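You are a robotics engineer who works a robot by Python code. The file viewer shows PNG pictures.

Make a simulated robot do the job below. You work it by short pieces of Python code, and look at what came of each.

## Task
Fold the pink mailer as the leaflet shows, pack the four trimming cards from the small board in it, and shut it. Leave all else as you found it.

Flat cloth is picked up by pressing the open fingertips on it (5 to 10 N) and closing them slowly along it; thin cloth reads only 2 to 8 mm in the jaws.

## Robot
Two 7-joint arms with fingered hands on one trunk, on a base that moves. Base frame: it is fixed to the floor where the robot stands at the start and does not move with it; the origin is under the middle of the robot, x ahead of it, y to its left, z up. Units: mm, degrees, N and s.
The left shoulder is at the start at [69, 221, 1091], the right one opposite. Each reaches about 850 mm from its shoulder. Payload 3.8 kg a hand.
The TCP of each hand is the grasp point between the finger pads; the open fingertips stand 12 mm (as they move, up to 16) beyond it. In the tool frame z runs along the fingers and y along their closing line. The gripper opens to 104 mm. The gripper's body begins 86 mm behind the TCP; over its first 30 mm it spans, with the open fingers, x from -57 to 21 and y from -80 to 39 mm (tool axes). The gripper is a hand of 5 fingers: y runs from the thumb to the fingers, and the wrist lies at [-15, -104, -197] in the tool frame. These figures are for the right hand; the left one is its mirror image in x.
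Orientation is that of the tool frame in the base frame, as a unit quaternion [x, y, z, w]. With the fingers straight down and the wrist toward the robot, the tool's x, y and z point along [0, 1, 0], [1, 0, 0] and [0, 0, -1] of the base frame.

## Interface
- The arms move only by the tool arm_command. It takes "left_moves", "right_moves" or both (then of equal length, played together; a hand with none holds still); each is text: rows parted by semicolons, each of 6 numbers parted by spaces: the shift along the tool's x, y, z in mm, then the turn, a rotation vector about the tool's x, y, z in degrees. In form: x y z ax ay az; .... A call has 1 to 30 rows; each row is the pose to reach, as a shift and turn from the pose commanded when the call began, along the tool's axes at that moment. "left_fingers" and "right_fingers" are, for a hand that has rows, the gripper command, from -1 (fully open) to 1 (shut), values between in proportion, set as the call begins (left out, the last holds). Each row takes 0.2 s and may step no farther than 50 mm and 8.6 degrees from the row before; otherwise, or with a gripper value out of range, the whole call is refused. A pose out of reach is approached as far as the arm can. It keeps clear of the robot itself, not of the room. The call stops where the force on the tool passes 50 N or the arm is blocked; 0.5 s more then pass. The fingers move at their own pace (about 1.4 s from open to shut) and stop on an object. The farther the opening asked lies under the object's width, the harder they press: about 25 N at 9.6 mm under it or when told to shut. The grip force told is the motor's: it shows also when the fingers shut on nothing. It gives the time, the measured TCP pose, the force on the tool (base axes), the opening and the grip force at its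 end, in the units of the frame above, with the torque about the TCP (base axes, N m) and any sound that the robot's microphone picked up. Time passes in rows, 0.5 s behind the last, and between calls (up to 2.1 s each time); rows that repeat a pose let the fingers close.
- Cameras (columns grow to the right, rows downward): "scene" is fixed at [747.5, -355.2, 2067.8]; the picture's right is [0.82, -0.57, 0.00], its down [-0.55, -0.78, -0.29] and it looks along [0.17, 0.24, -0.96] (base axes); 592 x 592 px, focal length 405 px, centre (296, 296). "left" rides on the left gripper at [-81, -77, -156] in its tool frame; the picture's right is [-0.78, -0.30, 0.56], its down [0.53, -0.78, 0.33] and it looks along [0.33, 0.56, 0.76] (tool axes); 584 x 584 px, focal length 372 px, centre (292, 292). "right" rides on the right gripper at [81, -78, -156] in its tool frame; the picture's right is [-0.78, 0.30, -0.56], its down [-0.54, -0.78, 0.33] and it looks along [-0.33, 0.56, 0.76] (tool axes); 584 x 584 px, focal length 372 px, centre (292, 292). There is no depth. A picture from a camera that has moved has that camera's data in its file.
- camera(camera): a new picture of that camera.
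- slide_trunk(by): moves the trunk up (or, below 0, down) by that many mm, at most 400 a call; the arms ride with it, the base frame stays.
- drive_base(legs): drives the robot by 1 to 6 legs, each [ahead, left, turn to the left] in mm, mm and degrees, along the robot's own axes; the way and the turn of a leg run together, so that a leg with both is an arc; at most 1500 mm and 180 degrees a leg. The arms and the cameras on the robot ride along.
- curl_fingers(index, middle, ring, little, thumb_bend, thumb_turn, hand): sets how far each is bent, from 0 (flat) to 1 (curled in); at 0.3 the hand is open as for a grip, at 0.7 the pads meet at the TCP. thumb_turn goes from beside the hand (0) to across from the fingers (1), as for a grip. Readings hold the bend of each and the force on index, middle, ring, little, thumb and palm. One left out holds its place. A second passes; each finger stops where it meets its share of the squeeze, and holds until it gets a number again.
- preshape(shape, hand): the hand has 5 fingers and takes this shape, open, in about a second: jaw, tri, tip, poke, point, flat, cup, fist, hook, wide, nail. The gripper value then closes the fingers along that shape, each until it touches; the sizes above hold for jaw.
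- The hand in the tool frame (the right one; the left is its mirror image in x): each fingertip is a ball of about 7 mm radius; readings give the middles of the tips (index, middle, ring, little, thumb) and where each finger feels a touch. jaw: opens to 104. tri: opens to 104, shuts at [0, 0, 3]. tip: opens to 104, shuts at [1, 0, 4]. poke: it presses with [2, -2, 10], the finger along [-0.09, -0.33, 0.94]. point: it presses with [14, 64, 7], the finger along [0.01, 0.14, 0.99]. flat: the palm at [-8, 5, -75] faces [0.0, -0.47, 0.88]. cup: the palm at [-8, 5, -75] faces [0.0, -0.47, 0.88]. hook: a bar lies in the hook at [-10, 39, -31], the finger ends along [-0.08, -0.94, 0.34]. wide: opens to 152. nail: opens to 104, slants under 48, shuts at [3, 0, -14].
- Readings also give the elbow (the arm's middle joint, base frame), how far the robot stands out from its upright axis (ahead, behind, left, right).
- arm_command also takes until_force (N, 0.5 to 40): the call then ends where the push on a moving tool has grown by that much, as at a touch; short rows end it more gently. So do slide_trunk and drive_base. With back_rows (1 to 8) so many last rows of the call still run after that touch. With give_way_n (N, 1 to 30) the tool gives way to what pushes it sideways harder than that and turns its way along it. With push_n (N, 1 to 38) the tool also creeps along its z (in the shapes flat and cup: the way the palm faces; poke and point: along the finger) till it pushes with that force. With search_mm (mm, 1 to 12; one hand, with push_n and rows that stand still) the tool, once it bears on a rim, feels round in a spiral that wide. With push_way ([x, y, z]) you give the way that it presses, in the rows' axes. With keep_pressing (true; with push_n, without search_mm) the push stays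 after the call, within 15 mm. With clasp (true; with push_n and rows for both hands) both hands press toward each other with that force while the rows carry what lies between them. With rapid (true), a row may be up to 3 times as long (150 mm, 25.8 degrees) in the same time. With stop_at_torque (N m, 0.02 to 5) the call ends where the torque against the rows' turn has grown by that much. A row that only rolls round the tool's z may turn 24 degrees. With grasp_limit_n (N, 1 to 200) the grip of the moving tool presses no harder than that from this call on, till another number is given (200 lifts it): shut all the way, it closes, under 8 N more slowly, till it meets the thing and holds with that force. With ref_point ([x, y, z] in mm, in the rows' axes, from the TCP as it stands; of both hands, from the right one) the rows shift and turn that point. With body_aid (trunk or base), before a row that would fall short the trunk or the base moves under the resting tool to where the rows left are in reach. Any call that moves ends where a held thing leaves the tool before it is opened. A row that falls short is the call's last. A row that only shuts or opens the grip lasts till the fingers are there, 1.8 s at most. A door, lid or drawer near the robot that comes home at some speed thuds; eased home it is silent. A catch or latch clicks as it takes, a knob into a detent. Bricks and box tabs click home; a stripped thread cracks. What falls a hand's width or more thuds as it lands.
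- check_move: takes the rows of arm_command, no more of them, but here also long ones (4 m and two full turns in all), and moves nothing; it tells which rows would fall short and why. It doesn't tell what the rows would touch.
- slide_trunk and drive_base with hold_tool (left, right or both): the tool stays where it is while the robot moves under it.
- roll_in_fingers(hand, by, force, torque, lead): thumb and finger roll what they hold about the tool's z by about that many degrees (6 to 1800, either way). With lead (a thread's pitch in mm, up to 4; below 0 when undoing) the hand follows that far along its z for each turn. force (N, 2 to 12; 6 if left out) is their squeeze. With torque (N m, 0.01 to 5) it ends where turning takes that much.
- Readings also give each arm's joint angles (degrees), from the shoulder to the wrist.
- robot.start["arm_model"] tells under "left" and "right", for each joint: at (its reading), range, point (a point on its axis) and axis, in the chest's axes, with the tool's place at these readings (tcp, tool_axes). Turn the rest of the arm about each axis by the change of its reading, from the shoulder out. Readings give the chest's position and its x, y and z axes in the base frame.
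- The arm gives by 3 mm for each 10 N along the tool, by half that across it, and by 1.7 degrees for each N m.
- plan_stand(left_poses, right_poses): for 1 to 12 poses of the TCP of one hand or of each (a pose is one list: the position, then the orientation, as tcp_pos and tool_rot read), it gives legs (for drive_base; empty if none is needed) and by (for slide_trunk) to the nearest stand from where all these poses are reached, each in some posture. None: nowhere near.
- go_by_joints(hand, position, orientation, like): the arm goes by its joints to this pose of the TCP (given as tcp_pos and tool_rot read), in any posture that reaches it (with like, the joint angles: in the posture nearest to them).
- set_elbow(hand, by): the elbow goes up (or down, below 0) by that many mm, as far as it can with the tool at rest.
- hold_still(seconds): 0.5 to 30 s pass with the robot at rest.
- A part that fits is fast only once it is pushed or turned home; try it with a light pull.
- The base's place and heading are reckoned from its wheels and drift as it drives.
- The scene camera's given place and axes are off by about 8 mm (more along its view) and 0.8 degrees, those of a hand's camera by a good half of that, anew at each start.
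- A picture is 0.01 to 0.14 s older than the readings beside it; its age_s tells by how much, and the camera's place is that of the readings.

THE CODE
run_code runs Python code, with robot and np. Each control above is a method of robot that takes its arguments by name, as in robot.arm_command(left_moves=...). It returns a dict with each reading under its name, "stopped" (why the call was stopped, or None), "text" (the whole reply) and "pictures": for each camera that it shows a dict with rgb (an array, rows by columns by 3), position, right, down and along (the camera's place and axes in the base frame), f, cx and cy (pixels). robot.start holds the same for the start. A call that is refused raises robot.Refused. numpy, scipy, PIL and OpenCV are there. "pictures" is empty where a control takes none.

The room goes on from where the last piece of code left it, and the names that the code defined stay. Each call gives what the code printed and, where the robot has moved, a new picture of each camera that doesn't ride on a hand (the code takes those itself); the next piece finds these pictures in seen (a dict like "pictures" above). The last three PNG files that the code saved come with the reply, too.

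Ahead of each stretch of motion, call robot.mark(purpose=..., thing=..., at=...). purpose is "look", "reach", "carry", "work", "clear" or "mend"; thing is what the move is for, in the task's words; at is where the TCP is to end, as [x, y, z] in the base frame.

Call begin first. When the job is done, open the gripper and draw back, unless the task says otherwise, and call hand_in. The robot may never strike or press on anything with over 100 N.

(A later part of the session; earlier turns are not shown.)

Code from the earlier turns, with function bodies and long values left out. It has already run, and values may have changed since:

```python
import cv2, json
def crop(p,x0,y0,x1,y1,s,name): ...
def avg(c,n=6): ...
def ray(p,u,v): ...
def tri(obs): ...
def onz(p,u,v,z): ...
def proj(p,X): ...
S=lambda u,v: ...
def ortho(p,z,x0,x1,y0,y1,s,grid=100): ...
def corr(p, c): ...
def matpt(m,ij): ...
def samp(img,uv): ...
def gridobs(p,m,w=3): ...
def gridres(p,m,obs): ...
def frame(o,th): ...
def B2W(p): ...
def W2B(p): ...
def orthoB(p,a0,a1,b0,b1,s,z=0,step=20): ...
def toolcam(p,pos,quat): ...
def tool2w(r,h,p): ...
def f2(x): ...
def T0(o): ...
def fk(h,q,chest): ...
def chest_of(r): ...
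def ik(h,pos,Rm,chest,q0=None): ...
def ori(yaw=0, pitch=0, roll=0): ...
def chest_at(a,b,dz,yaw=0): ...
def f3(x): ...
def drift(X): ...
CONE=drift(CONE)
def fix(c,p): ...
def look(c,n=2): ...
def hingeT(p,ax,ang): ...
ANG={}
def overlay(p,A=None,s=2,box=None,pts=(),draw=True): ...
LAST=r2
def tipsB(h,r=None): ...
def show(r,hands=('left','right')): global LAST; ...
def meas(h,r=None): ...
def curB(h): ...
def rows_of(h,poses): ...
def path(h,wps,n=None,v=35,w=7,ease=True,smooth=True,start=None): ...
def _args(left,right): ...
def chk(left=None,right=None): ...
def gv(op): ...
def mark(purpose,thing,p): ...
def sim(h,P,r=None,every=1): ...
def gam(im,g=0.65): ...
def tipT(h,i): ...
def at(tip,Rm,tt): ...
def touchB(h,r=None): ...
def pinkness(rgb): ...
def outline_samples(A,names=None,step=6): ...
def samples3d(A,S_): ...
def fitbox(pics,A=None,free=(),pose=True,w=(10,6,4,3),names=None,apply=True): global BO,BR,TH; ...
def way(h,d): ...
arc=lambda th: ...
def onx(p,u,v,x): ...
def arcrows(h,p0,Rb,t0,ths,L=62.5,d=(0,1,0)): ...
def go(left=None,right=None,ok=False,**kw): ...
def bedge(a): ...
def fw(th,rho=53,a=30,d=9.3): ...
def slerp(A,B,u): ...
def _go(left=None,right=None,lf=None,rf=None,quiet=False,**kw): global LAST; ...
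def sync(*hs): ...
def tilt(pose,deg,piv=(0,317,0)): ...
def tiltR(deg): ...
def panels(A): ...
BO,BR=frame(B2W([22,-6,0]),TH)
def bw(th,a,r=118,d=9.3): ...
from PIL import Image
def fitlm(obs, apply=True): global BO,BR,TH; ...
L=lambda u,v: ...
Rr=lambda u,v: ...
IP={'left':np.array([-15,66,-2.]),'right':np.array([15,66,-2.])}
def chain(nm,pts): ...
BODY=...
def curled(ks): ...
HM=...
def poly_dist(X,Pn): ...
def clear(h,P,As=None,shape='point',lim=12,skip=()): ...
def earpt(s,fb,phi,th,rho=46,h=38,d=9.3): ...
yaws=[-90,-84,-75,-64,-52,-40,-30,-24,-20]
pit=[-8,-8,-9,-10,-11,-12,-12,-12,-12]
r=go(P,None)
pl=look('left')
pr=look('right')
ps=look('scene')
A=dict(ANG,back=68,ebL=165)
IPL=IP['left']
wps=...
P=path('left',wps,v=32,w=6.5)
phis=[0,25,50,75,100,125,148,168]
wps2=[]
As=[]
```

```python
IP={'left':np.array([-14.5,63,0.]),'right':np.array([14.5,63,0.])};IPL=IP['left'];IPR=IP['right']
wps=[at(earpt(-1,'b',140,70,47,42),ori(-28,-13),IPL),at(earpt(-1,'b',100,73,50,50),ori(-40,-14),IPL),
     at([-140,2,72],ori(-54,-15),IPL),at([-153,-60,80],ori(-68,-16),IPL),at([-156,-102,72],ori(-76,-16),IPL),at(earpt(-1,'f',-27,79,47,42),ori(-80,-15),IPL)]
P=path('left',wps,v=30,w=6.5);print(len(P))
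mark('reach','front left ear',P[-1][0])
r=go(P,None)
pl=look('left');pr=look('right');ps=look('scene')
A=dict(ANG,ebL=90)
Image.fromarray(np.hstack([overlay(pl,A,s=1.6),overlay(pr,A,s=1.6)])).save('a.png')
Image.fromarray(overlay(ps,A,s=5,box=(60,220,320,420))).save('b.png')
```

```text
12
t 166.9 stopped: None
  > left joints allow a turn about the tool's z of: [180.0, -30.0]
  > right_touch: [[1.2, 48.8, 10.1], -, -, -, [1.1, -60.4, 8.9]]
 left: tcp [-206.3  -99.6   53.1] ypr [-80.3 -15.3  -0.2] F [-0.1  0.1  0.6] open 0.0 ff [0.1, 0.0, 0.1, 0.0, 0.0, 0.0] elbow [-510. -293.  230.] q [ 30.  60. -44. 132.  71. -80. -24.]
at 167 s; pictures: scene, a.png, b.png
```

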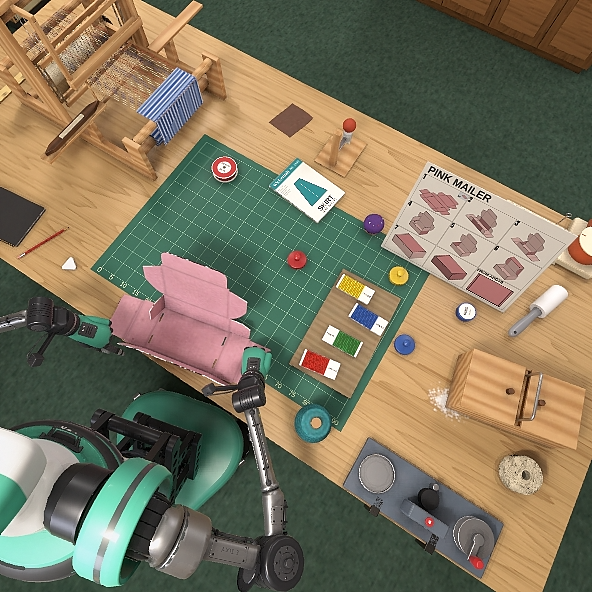

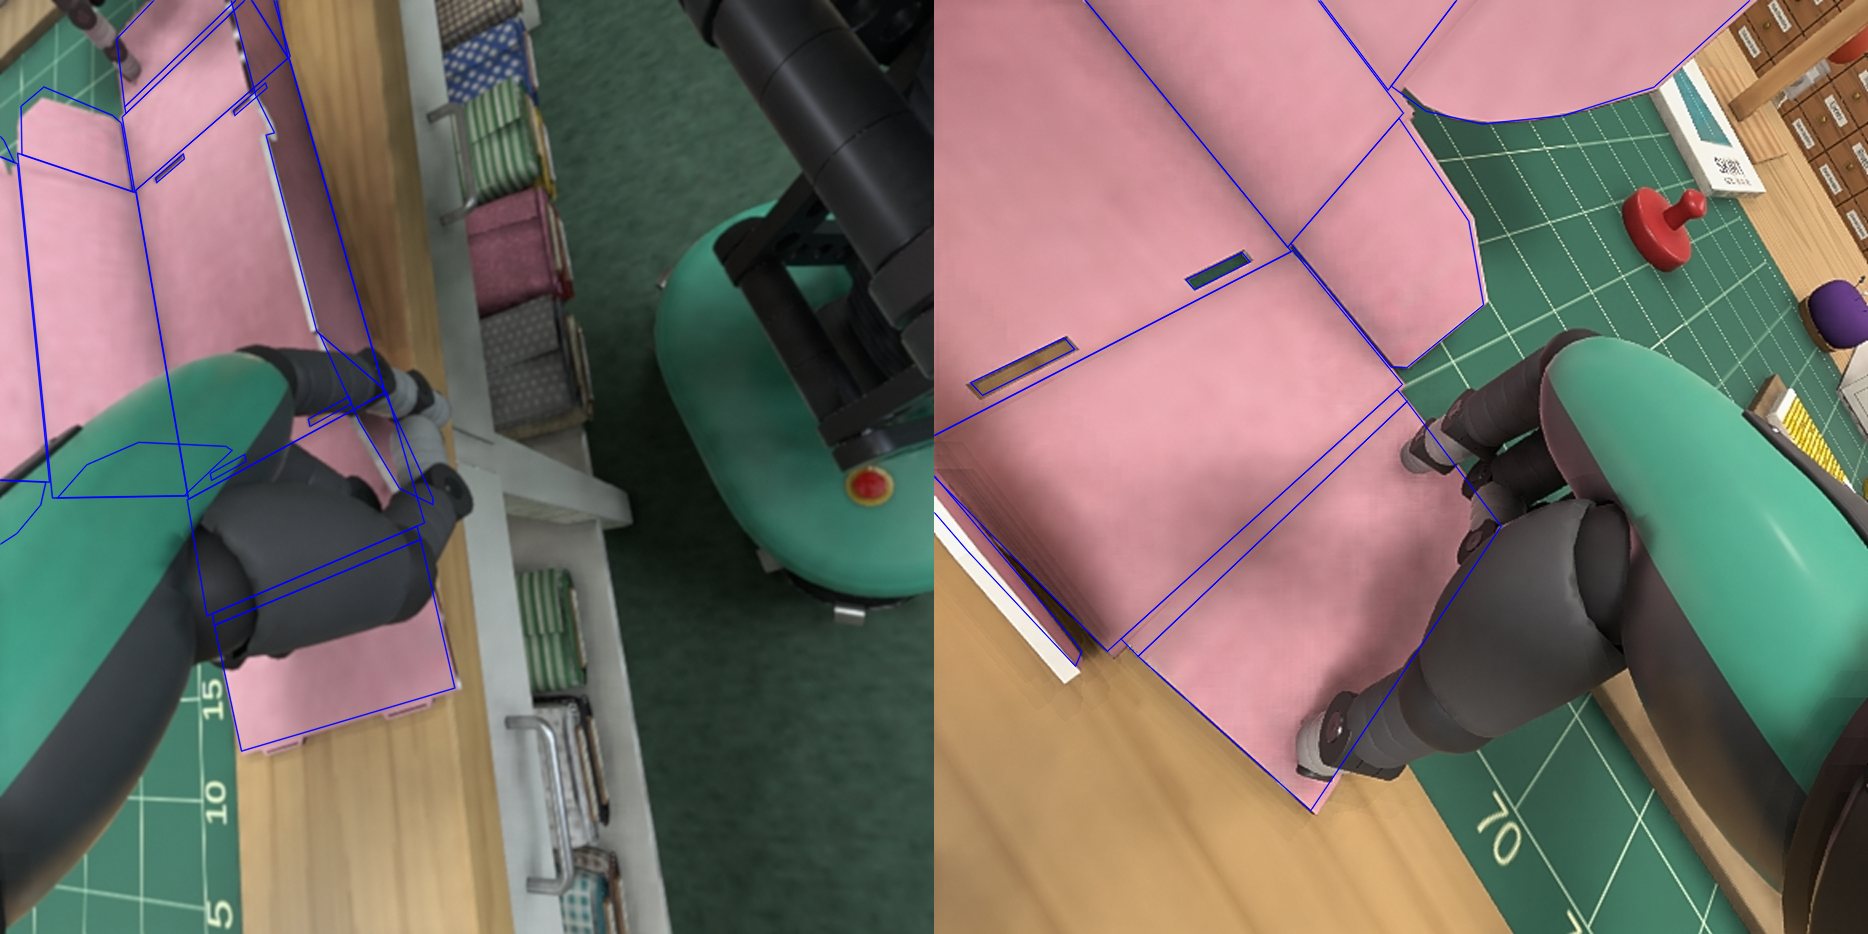

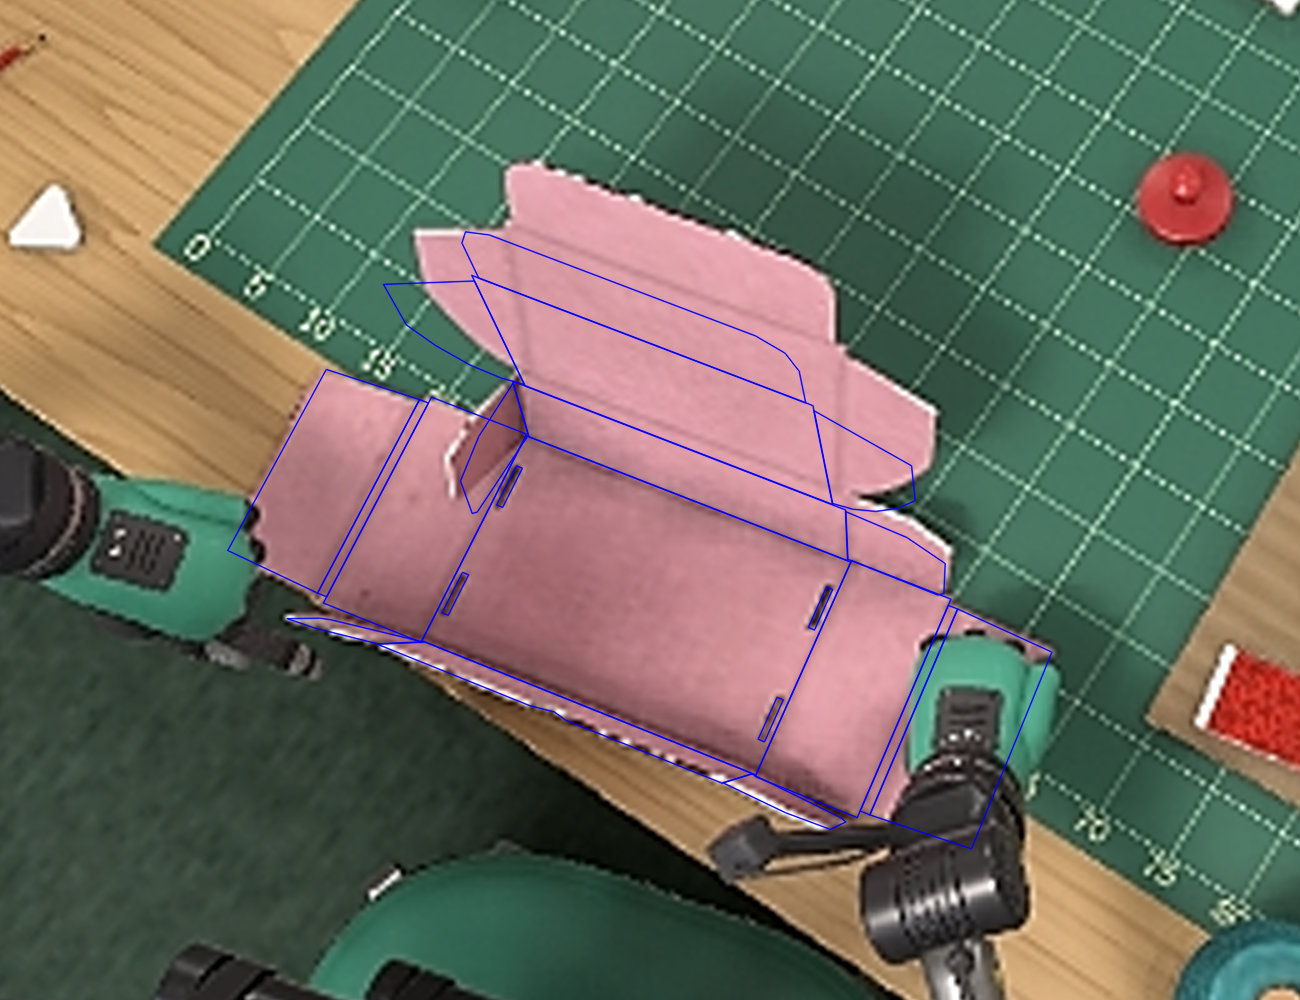

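```python
A=dict(ANG,back=66,ebL=80)
fitbox([pl,pr,ps],A,free=('back','lid','wL','wR','front'),pose=False,w=(6,4,3))
ims=[]
for e in (74,80,86):
    ims.append(overlay(ps,dict(ANG,ebL=e),s=10,box=(135,280,185,335)))
Image.fromarray(np.hstack(ims)).save('a.png')
```

```text
fit [ 0.  -0.   0.2] {'back': 65.0, 'lid': 3.0, 'wL': 13.0, 'wR': -1.0, 'front': 78.0} n [128, 52, 398] med 1.09
at 167 s; pictures: a.png
```

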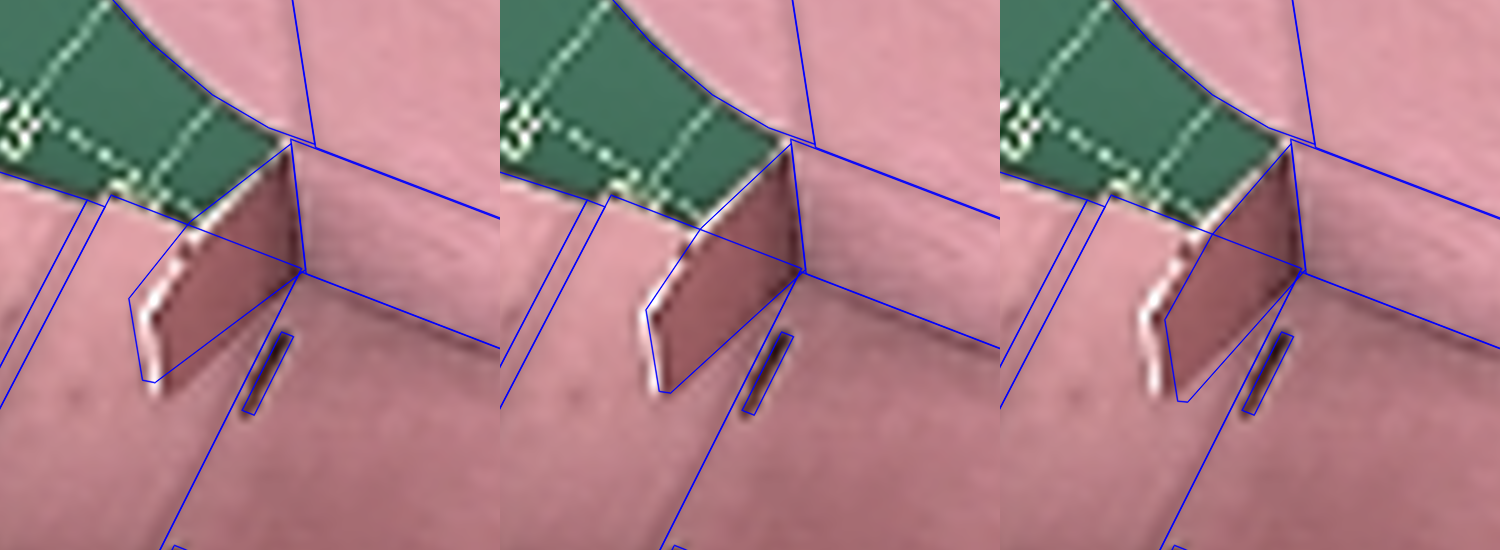

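```python
ANG['ebL']=81
phis=[-5,25,50,75,100,125,148,171];wps=[];As=[]
for f,th,pt in zip(phis,[80,83,83,82,79,76,73,71],[-13,-11,-10,-10,-11,-12,-13,-14]):
    wps.append(at(earpt(-1,'f',f,th,46,36),ori(-80,pt),IPL));As.append(dict(ANG,front=th,efL=f))
clear('left',wps,As)
P=path('left',wps,v=17,w=6.5);print(len(P));t=chk(P,None)
assert 'every row is in reach' in t
mark('work','front left ear',P[-1][0])
r=go(P,None)
print(tipsB('left')[0].round(1),touchB('left'))
pl=look('left');pr=look('right');ps=look('scene')
A=dict(ANG,front=71,efL=167)
Image.fromarray(np.hstack([overlay(pl,A,s=1.6),overlay(pr,A,s=1.6)])).save('a.png')
Image.fromarray(overlay(ps,A,s=5,box=(60,220,320,420))).save('b.png')
```

```text
1 [-213.  -83.   47.] low idxT 27 ['efL:idx -3']
2 [-214.  -57.   49.] low idxT 31 ['efL:idx -4']
3 [-205.  -39.   50.] low idxT 34 ['efL:idx -4']
4 [-190.  -27.   52.] low idxT 36 ['efL:idx -3']
5 [-170.  -24.   56.] low idxT 39 ['efL:idx -2']
6 [-149.  -30.   58.] low idxT 40 ['efL:idxT -1']
7 [-134.  -43.   58.] low idxT 38 ['efL:idxT -0']
8 [-124.  -60.   55.] low idxT 34 ['front:idxT 9', 'efL:idxT 1']
12
check: every row is in reach
left fingertips at the last pose, as now bent (base frame): [[558.0, 36.0, 923.0], [539.0, 91.0, 996.0], [548.0, 102.0, 1001.0], [558.0, 111.0, 1006.0], [539.0, 51.0, 957.0]]
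t 170.5 stopped: None
  > left joints allow a turn about the tool's z of: [180.0, -80.0]
  > left_touch: [[-18.7, 67.7, 5.1], -, -, -, -]
  > right_touch: [[1.0, 48.6, 10.0], -, -, -, [1.9, -60.1, 9.0]]
 left: tcp [-123.8  -59.2   56.9] ypr [-80.3 -14.1   0. ] F [1.2 0.7 0.7] open 0.0 ff [0.7, 0.0, 0.0, 0.0, 0.0, 0.0] elbow [-445. -228.  193.] q [ 40.  40. -52. 122.  64. -86. -18.]
[-62.5 -62.9  41.7] [[-57.1, -66.8, 35.5], None, None, None, None]
at 171 s; pictures: scene, a.png, b.png
```

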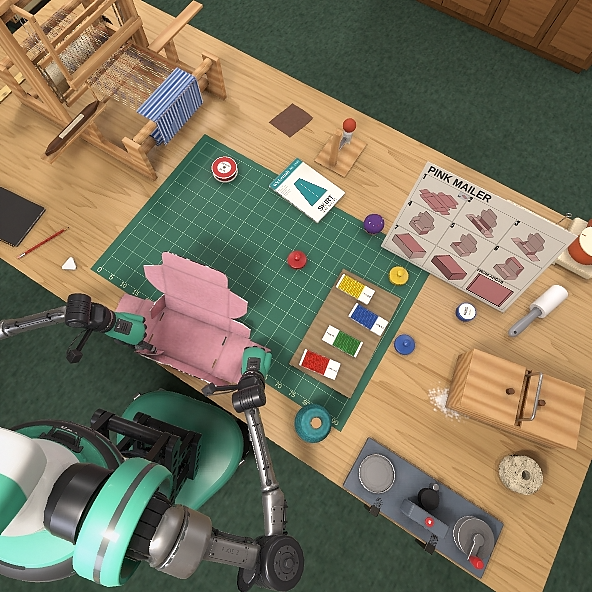

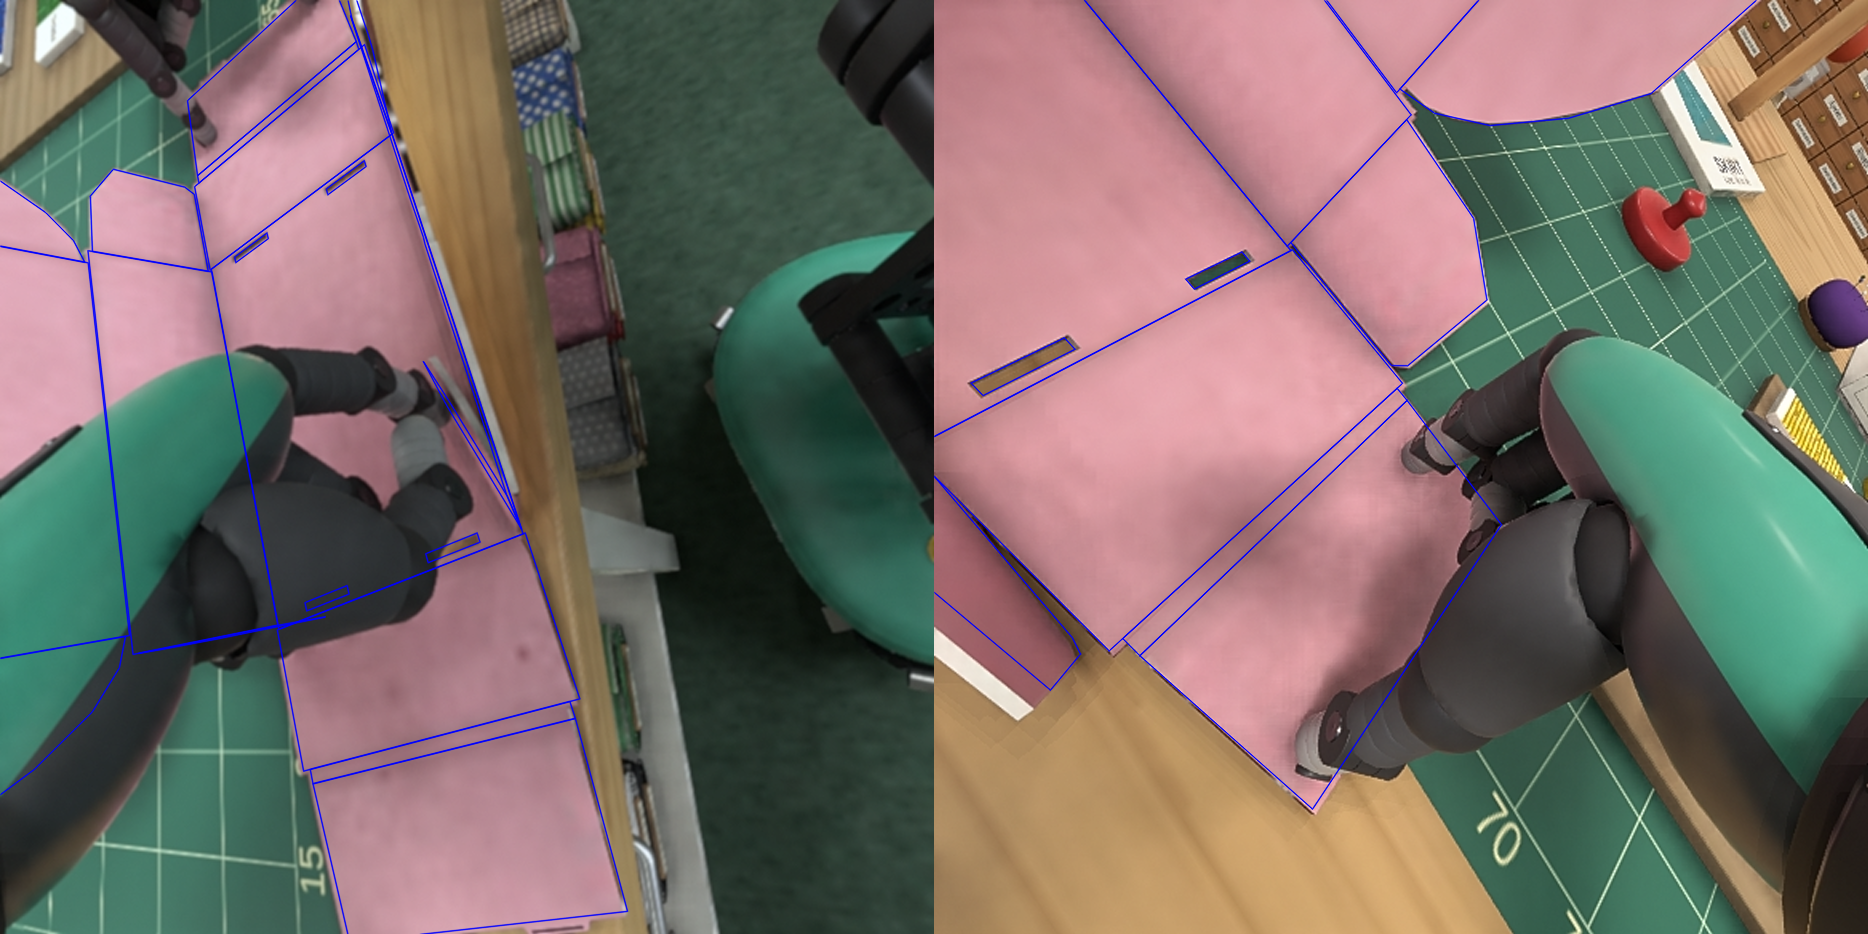

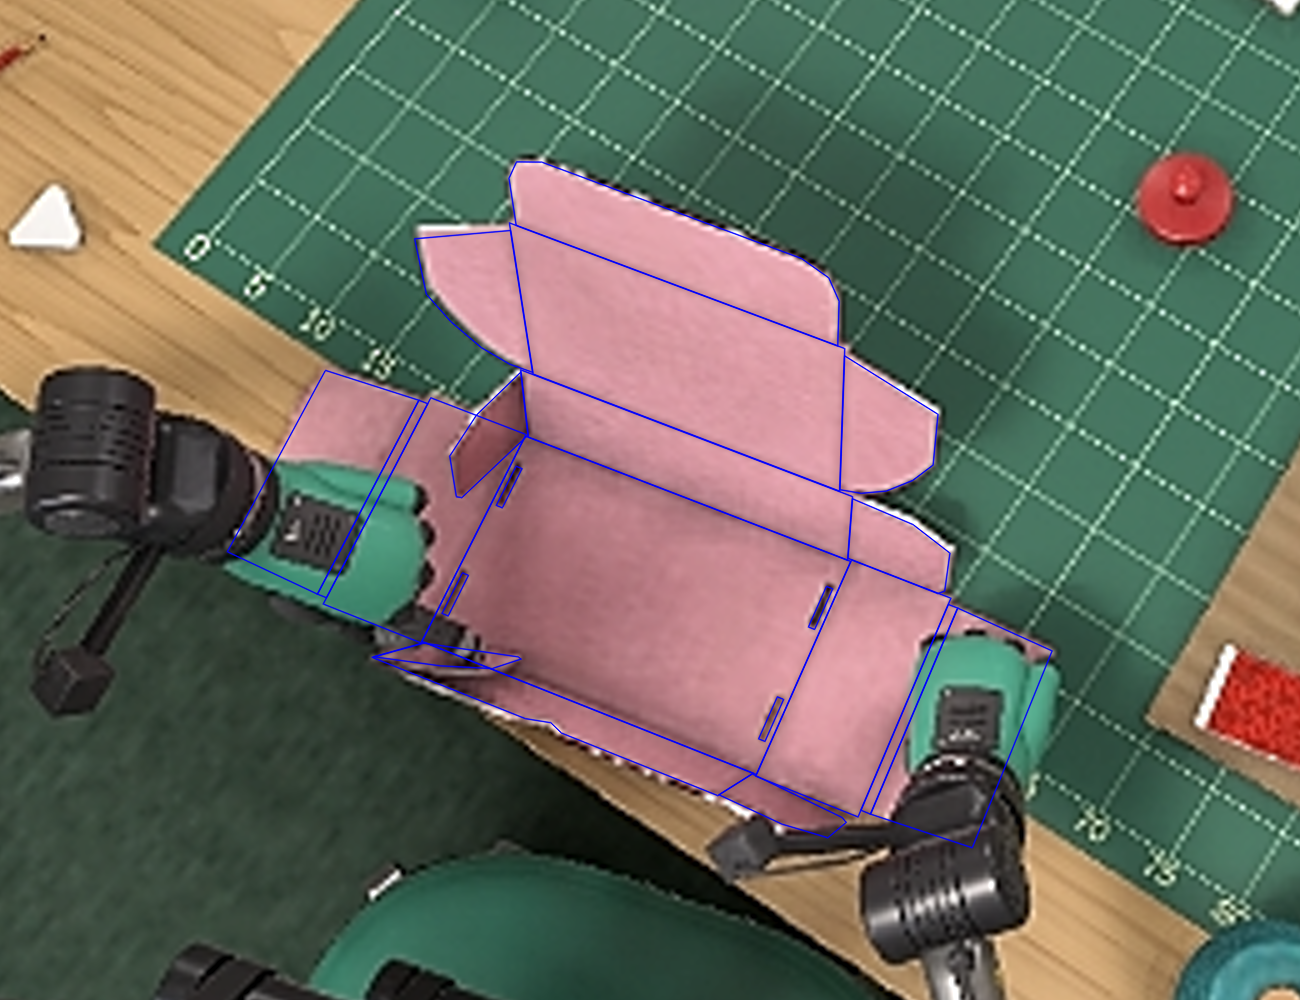

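```python
A=dict(ANG,front=67,efL=165)
fitbox([pl,pr,ps],A,free=('front','efR'),pose=False,w=(8,6,4,3))
ANG['efL']=81
Rh=ori(-66,-20)
wps=[at(earpt(-1,'f',140,68,46,38),ori(-78,-15),IPL),at(earpt(-1,'f',108,68,48,40),ori(-75,-17),IPL),at(earpt(-1,'f',80,68,55,42),ori(-72,-19),IPL),
     at([-112,-3,66],ori(-70,-20),IPL),at([-60,-2,55],Rh,IPL),at([-22,0,32],Rh,IPL),at([-18,0,13],Rh,IPL)]
P=path('left',wps,v=26,w=6.5);print(len(P))
clear('left',P)
chk(P,None);sim('left',P,every=4)
```

```text
fit [ 0.   0.  -0.1] {'front': 67.0, 'efR': -4.0} n [158, 62, 235] med 0.9
11
1 [-134.  -49.   63.] low idxT 41 ['efL:th 6']
2 [-148.  -41.   70.] low idxT 46 ['efL:th 11']
3 [-168.  -39.   75.] low idxT 50 ['efL:idxT 2']
4 [-185.  -38.   80.] low idxT 53 ['efL:idx -3']
5 [-176.  -12.   87.] low idxT 60 []
6 [-158.  -10.   86.] low idxT 58 []
7 [-133.  -12.   80.] low idxT 53 []
8 [-111.  -13.   73.] low idxT 46 []
9 [-91. -11.  63.] low idxT 36 []
10 [-81. -11.  52.] low idxT 24 []
11 [-78. -11.  35.] low idxT 7 ['base:idxT 6']
check: every row is in reach
left fingertips at the last pose, as now bent (base frame): [[634.0, 35.0, 896.0], [609.0, 80.0, 975.0], [616.0, 92.0, 979.0], [624.0, 102.0, 984.0], [615.0, 43.0, 933.0]]
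1 [-134.  -49.   63.] 0.0 [ 41.  41. -51. 121.  65. -87. -18.] elbow [-447. -227.  196.] d 357
5 [-176.  -12.   87.] 0.0 [ 46.  41. -48. 116.  66. -93. -15.] elbow [-451. -213.  214.] d 381
9 [-91. -11.  63.] 0.0 [ 48.  28. -56. 110.  56. -92.  -4.] elbow [-391. -182.  193.] d 406
11 [-78. -11.  35.] 0.0 [ 47.  26. -59. 107.  53. -89.  -5.] elbow [-382. -184.  183.] d 418
at 171 s; pictures: scene
```

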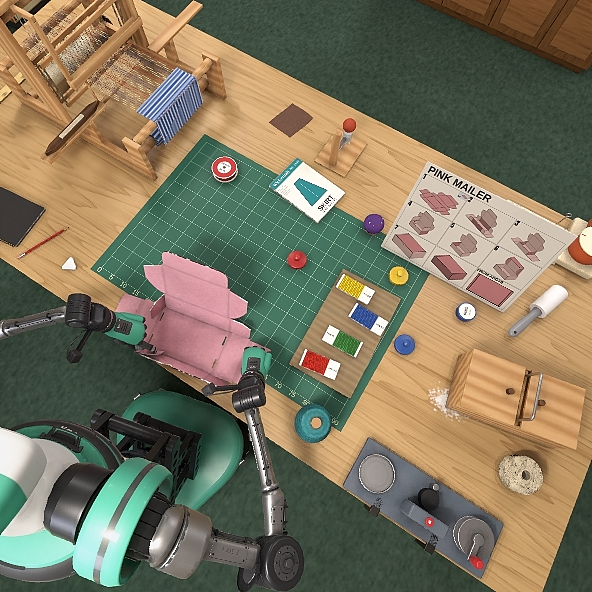

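```python
wps=[at(earpt(-1,'f',140,68,46,38),ori(-78,-15),IPL),at(earpt(-1,'f',108,68,48,40),ori(-75,-17),IPL),at(earpt(-1,'f',80,68,55,42),ori(-72,-19),IPL),
     at([-112,-3,66],ori(-70,-20),IPL),at([-62,-2,55],Rh,IPL),at([-30,0,32],Rh,IPL),at([-26,0,10],Rh,IPL)]
P=path('left',wps,v=24,w=6.5)
mark('reach','mailer floor, to hold it down',P[-1][0])
r=go(P,None)
print(tipsB('left')[0].round(1))
mark('work','hold the mailer down',P[-1][0])
r=go([curB('left')]*5,None,push_n=12,push_way=way('left',[0,0,-1]),keep_pressing=True)
print(tipsB('left')[0].round(1),touchB('left'))
pl=look('left');pr=look('right');ps=look('scene')
Image.fromarray(np.hstack([overlay(pl,s=1.6),overlay(pr,s=1.6)])).save('a.png')
Image.fromarray(overlay(ps,s=5,box=(60,220,320,420))).save('b.png')
```

```text
t 173.1 stopped: None
  > left joints allow a turn about the tool's z of: [160.0, -70.0]
  > right_touch: [[1.3, 48.8, 9.7], -, -, -, [2.6, -60.2, 9.1]]
 left: tcp [-87.1  -8.5  32.8] ypr [-66.7 -20.1  -0.4] F [0.3 0.3 0.5] open 96.2 ff [0.0, 0.0, 0.0, 0.0, 0.0, 0.0] elbow [-385. -185.  185.] q [ 46.  27. -58. 107.  54. -89.  -6.]
[-28.6   2.6  11.6]
t 174.5 stopped: None
  > left joints allow a turn about the tool's z of: [160.0, -70.0]
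  > left_mean force: [-1.79, 0.79, 9.12]
  > left_touch: [[-10.3, 66.6, 6.0], -, -, -, -]
  > right_mean force: [0.86, -0.11, 25.32]
  > right_touch: [[1.3, 48.9, 10.8], -, -, -, [2.4, -60.0, 8.5]]
 left: tcp [-86.7  -9.8  27.9] ypr [-66.3 -18.9  -0.3] F [-3.1 -1.3 12.3] open 96.2 ff [12.2, 0.0, 0.0, 0.0, 0.0, 0.0] elbow [-387. -189.  182.] q [ 45.  28. -58. 107.  54. -87.  -6.]
[-29.2  -0.2   8. ] [[-26.6, 5.3, 0.7], None, None, None, None]
at 175 s; pictures: scene, a.png, b.png
```

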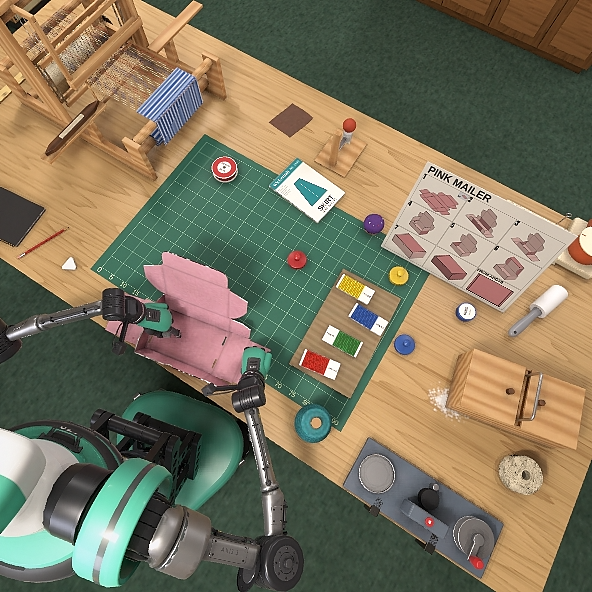

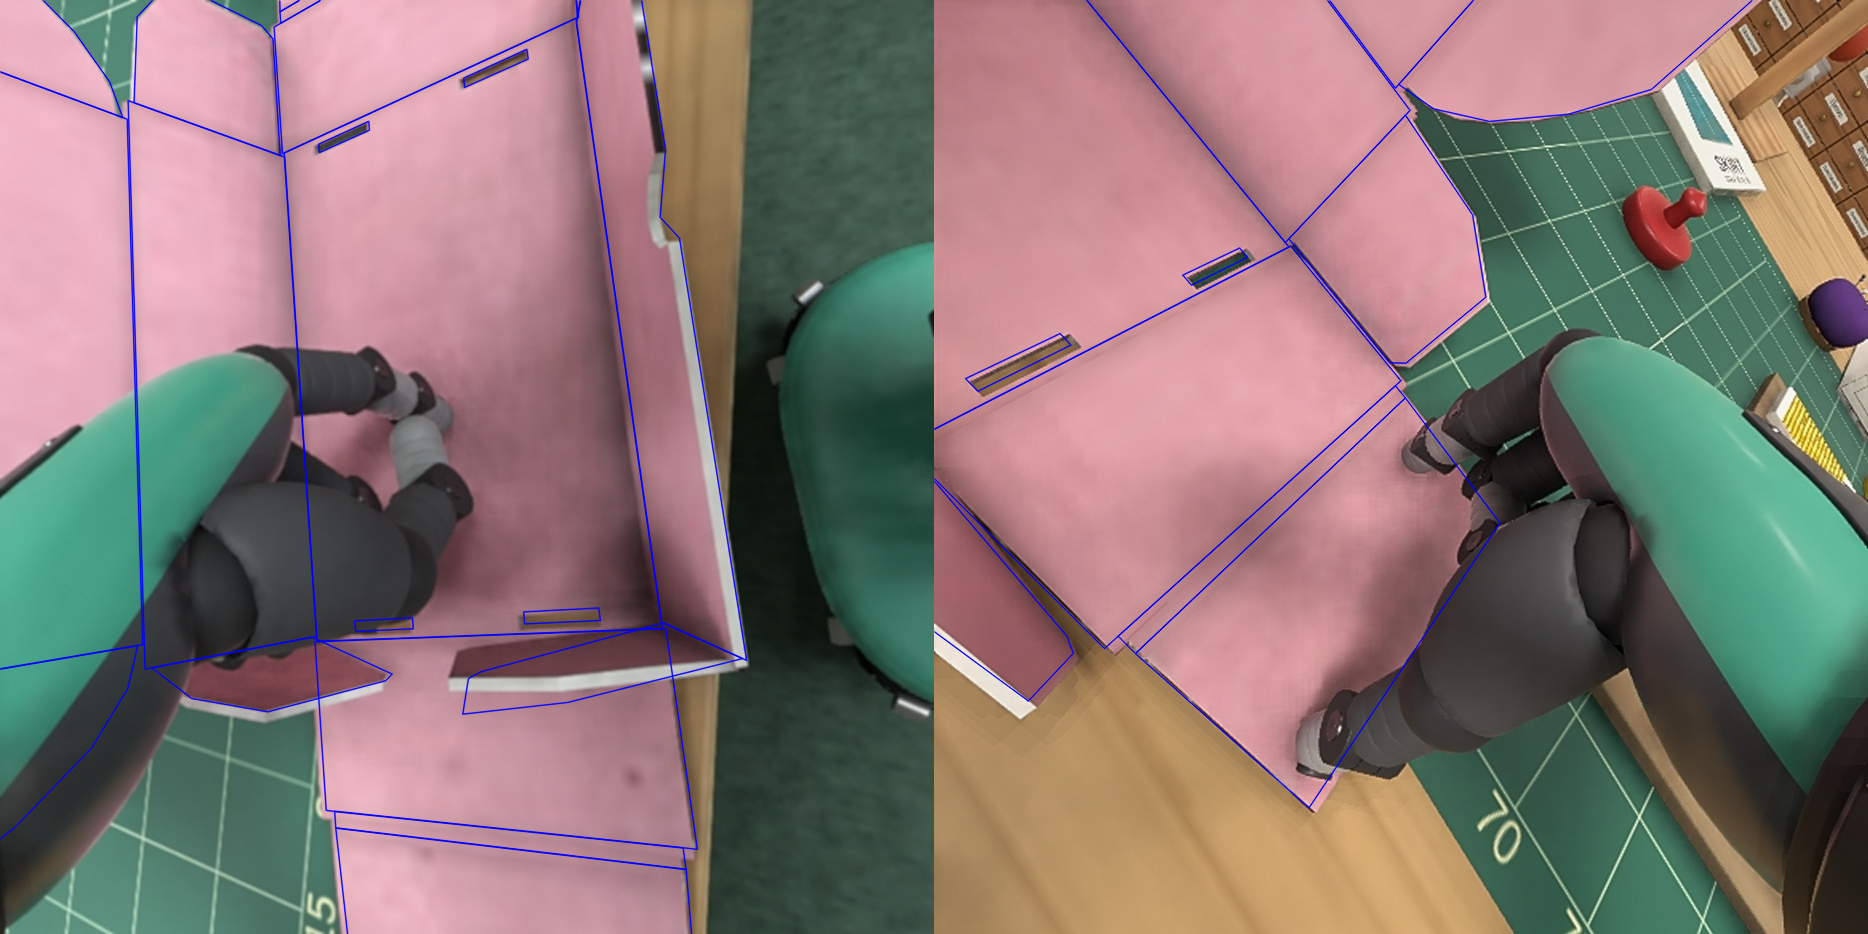

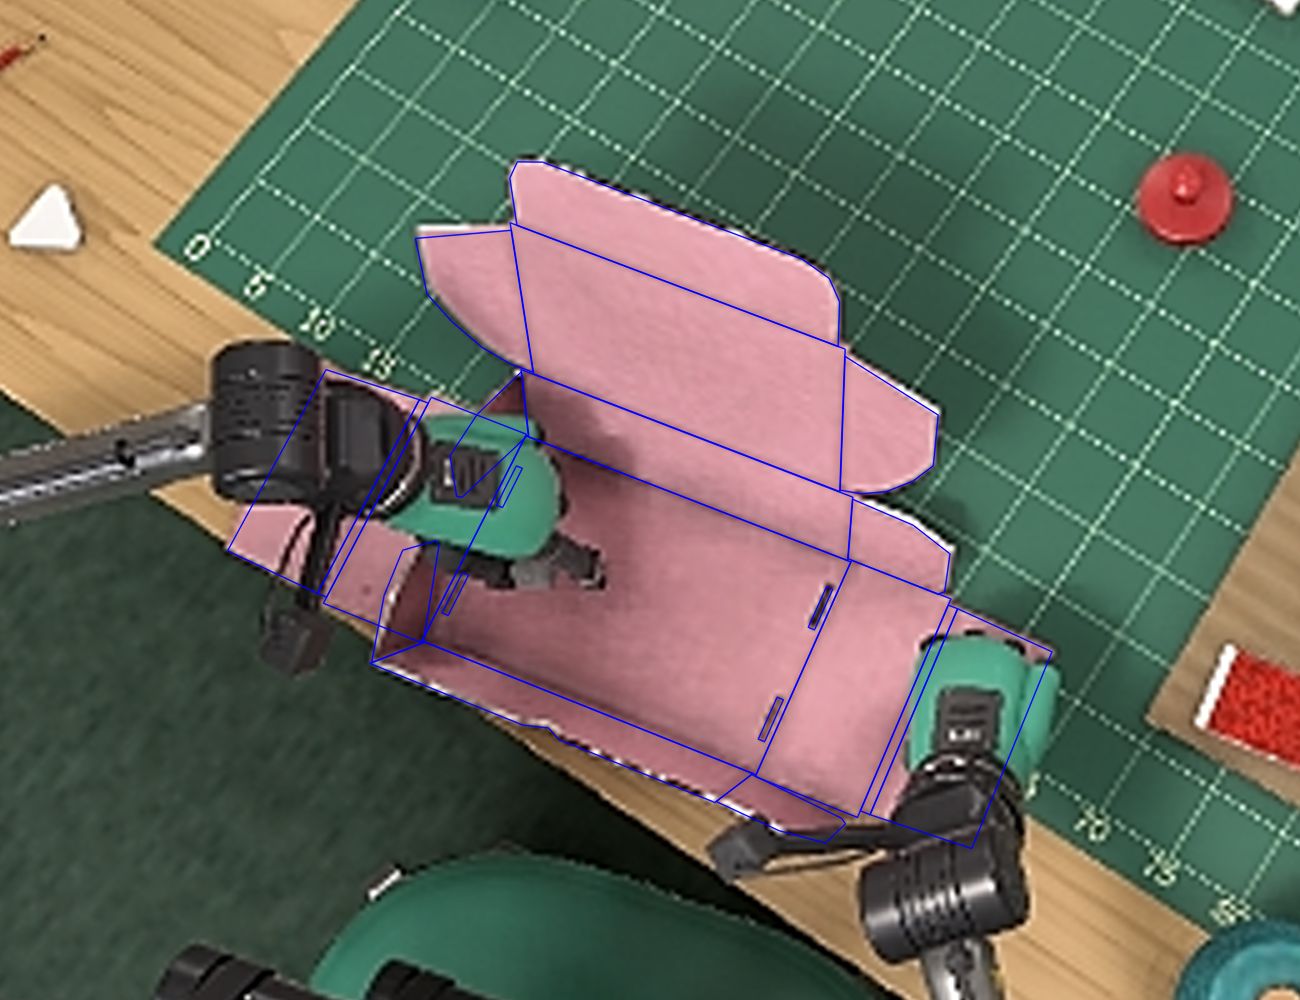

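```python
ANG['efL']=88
for uv in [(289.4,363.6),(343,269),(401,299),(348,398)]: print('board',W2B(onz(ps,*uv,BO[2]+8)).round())
HM['nailopen']=BODY+curled((0,1,2))+chain('idx',[((10,24,-72),12),((5,50,-38),10),((2,54,-16),8),((1,50,4),7)])+chain('th',[((15,-35,-85),17),((8,-52,-48),13),((3,-58,-20),10),((1,-53,3),8)])
print('cone',W2B(CONE) if len(CONE)==3 else CONE)
wps=[([214,6,32],ori(23,0)),([232,50,50],ori(48,-4)),at([168,122,44],ori(76,-7),IPR)]
P=path('right',wps,v=32,w=7);print(len(P));clear('right',P,shape='nailopen')
chk(None,P);sim('right',P,every=2)
phis=[-10,15,40,65,90,115,135,152,172];yaws=[76,74,69,61,51,40,31,25,22];pit=[-7,-7,-8,-9,-11,-12,-12,-12,-12];ths=[65,70,73,72,70,67,65,64,63]
wps2=[at(earpt(1,'b',f,th,46,36),ori(y,pt),IPR) for f,y,pt,th in zip(phis,yaws,pit,ths)]
clear('right',wps2,[dict(ANG,back=th,ebR=max(f,0)) for f,th in zip(phis,ths)]);sim('right',wps2)
```

```text
board [305.  43.   8.]
board [354. 377.   8.]
board [551. 349.   8.]
board [495.  13.   8.]
cone [423.24 -85.95 155.5 ]
11
1 [212.   5.  26.] low thT 14 []
2 [216.   8.  35.] low idxT 24 []
3 [221.  15.  41.] low idxT 29 []
4 [227.  26.  46.] low idxT 33 []
5 [231.  39.  49.] low idxT 35 []
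6 [232.  53.  50.] low idxT 36 []
7 [232.  67.  51.] low idxT 36 []
8 [232.  81.  51.] low idxT 35 []
9 [232.  95.  51.] low idxT 35 []
10 [232. 108.  52.] low idxT 35 []
11 [232. 121.  52.] low idxT 35 []
check: every row is in reach
right fingertips at the last pose, as now bent (base frame): [[856.0, -67.0, 917.0], [877.0, -102.0, 986.0], [894.0, -98.0, 994.0], [906.0, -94.0, 1000.0], [890.0, -159.0, 932.0]]
1 [212.   5.  26.] 0.0 [-17.  64.   0. 128.  47. -54.  19.] elbow [ 439. -366.  243.] d 325
3 [221.  15.  41.] 0.0 [-12.  69.  -1. 124.  62. -53.   4.] elbow [ 447. -349.  262.] d 345
5 [231.  39.  49.] 0.0 [  3.  66.  -9. 115.  74. -60. -17.] elbow [ 438. -321.  247.] d 386
7 [232.  67.  51.] 0.0 [ 18.  59. -17. 104.  78. -71. -34.] elbow [ 417. -282.  225.] d 431
9 [232.  95.  51.] 0.0 [ 30.  52. -23.  92.  80. -79. -48.] elbow [ 393. -242.  216.] d 473
11 [232. 121.  52.] 0.0 [ 40.  46. -27.  81.  80. -86. -60.] elbow [ 370. -205.  218.] d 511
1 [213.  97.  33.] low idxT 20 ['ebR:idx -2']
2 [216.  73.  43.] low idxT 29 ['ebR:idx -6']
3 [210.  47.  50.] low idxT 36 ['ebR:idx -5']
4 [194.  25.  56.] low idxT 40 ['ebR:idx -3']
5 [171.   8.  62.] low idxT 44 ['ebR:idx -2']
6 [145.   1.  64.] low idxT 45 ['ebR:idxT -2']
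7 [123.   1.  62.] low idxT 43 ['ebR:idxT -2']
8 [108.   6.  59.] low idxT 40 ['ebR:idxT -1']
9 [97. 18. 52.] low idxT 33 ['back:idxT 6', 'ebR:idxT -1']
1 [213.  97.  33.] 0.0 [ 30.  42. -18.  88.  72. -88. -58.] elbow [ 356. -226.  185.] d 487
2 [216.  73.  43.] 0.0 [ 24.  45. -15.  96.  74. -88. -54.] elbow [ 371. -248.  184.] d 461
3 [210.  47.  50.] 0.0 [ 18.  47. -11. 105.  72. -86. -45.] elbow [ 382. -272.  183.] d 427
4 [194.  25.  56.] 0.0 [ 12.  48.  -8. 114.  68. -85. -33.] elbow [ 386. -291.  180.] d 391
5 [171.   8.  62.] 0.0 [ 11.  46. -10. 121.  60. -87. -17.] elbow [ 380. -296.  172.] d 360
6 [145.   1.  64.] 0.0 [ 12.  43. -13. 125.  50. -90.  -2.] elbow [ 365. -292.  159.] d 340
7 [123.   1.  62.] 0.0 [ 13.  39. -17. 127.  42. -92.   9.] elbow [ 349. -286.  147.] d 333
8 [108.   6.  59.] 0.0 [ 14.  36. -20. 126.  36. -94.  15.] elbow [ 334. -278.  139.] d 336
9 [97. 18. 52.] 0.0 [ 17.  33. -22. 123.  33. -94.  18.] elbow [ 322. -269.  135.] d 348
at 175 s; pictures: scene
```

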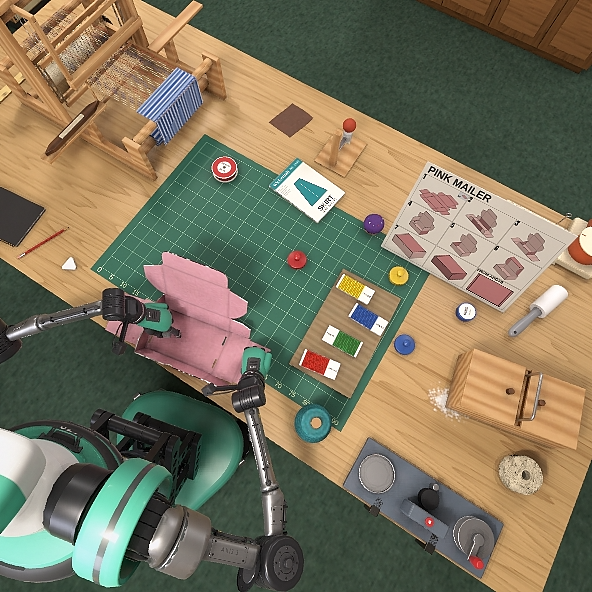

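```python
mark('reach','back right ear',P[-1][0])
r=go(None,P,rf=gv(91))
r=robot.preshape(shape='point',hand='right');show(r)
print(tipsB('right').round(1))
pl=look('left');pr=look('right');ps=look('scene')
Image.fromarray(np.hstack([overlay(pl,s=1.6),overlay(pr,s=1.6)])).save('a.png')
Image.fromarray(overlay(ps,s=5,box=(60,220,360,460))).save('b.png')
```

```text
t 175.5 stopped: stopped in row 3 (right hand): the held thing left the tool; the commanded pose is now the measured one
  > right joints allow a turn about the tool's z of: [120.0, -200.0]
  > stopped in row 3 (right hand): the held thing left the tool; the commanded pose is now the measured one
  > left_touch: [[-11.5, 70.3, 4.5], -, -, -, -]
 right: tcp [215.8   1.8  26.2] ypr [23.8 -0.5 -0.3] F [ 0.5  0.2 -0.8] open 94.0 ff [0.1, 0.1, 0.1, 0.1, 0.1, 0.0] elbow [ 446. -363.  257.] q [-19.  67.   1. 128.  50. -52.  16.]
Traceback (most recent call last):
  File "code92", line 2, in <module>
    r=go(None,P,rf=gv(91))
  File "code48", line 5, in go
    if r['stopped'] and not ok and 'until_force' not in kw: raise RuntimeError('stopped: '+r['stopped'])
                                                            ^^^^^^^^^^^^^^^^^^^^^^^^^^^^^^^^^^^^^^^^^^^^
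RuntimeError: stopped: stopped in row 3 (right hand): the held thing left the tool; the commanded pose is now the measured one
at 176 s; pictures: scene
```

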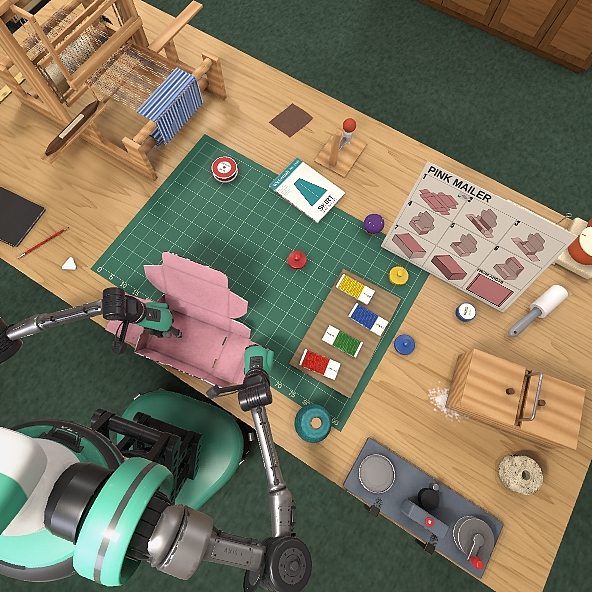

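```python
wps=[([230,50,48],ori(48,-4)),at([168,122,44],ori(76,-7),IPR)]
P=path('right',wps,v=32,w=7.3)
mark('reach','back right ear',P[-1][0])
r=go(None,P)
r=robot.preshape(shape='point',hand='right');show(r)
print(tipsB('right').round(1))
pl=look('left');pr=look('right');ps=look('scene')
Image.fromarray(np.hstack([overlay(pl,s=1.6),overlay(pr,s=1.6)])).save('a.png')
Image.fromarray(overlay(ps,s=5,box=(60,220,360,460))).save('b.png')
```

```text
( right re-synced, off by [ 0.6  3.7 -1.1] )
t 178.7 stopped: None
  > right joints allow a turn about the tool's z of: [140.0, -120.0]
  > left_touch: [[-9.8, 71.0, 3.8], -, -, -, -]
 right: tcp [232.8 124.6  50.6] ypr [76.1 -7.   0. ] F [-0.6  0.6 -0.2] open 94.0 ff [0.1, 0.0, 0.0, 0.1, 0.1, 0.0] elbow [ 376. -206.  222.] q [ 41.  47. -30.  81.  81. -84. -60.]
t 180.3 stopped: None
  > left_touch: [[-9.8, 69.5, 5.2], -, -, -, -]
 left: tcp [-82.7  -7.2  26. ] ypr [-66.3 -18.5  -0.3] F [ 0.6  0.7 12.1] open 0.0 ff [11.8, 0.0, 0.1, 0.1, 0.0, 0.0] elbow [-389. -191.  180.] q [ 45.  28. -58. 107.  54. -86.  -6.]
 right: tcp [233.  124.2  50.6] ypr [76.1 -7.   0. ] F [ 0.3 -0.3  0.3] open 0.0 ff [0.0, 0.0, 0.0, 0.1, 0.0, 0.0] elbow [ 376. -206.  222.] q [ 41.  48. -30.  81.  81. -84. -60.]
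[[165.9 126.1  43.9]
 [236.8 133.7 104.1]
 [241.4 147.9 111.5]
 [244.2 158.9 112.8]
 [194.2 115.4  73.7]]
at 180 s; pictures: scene, a.png, b.png
```

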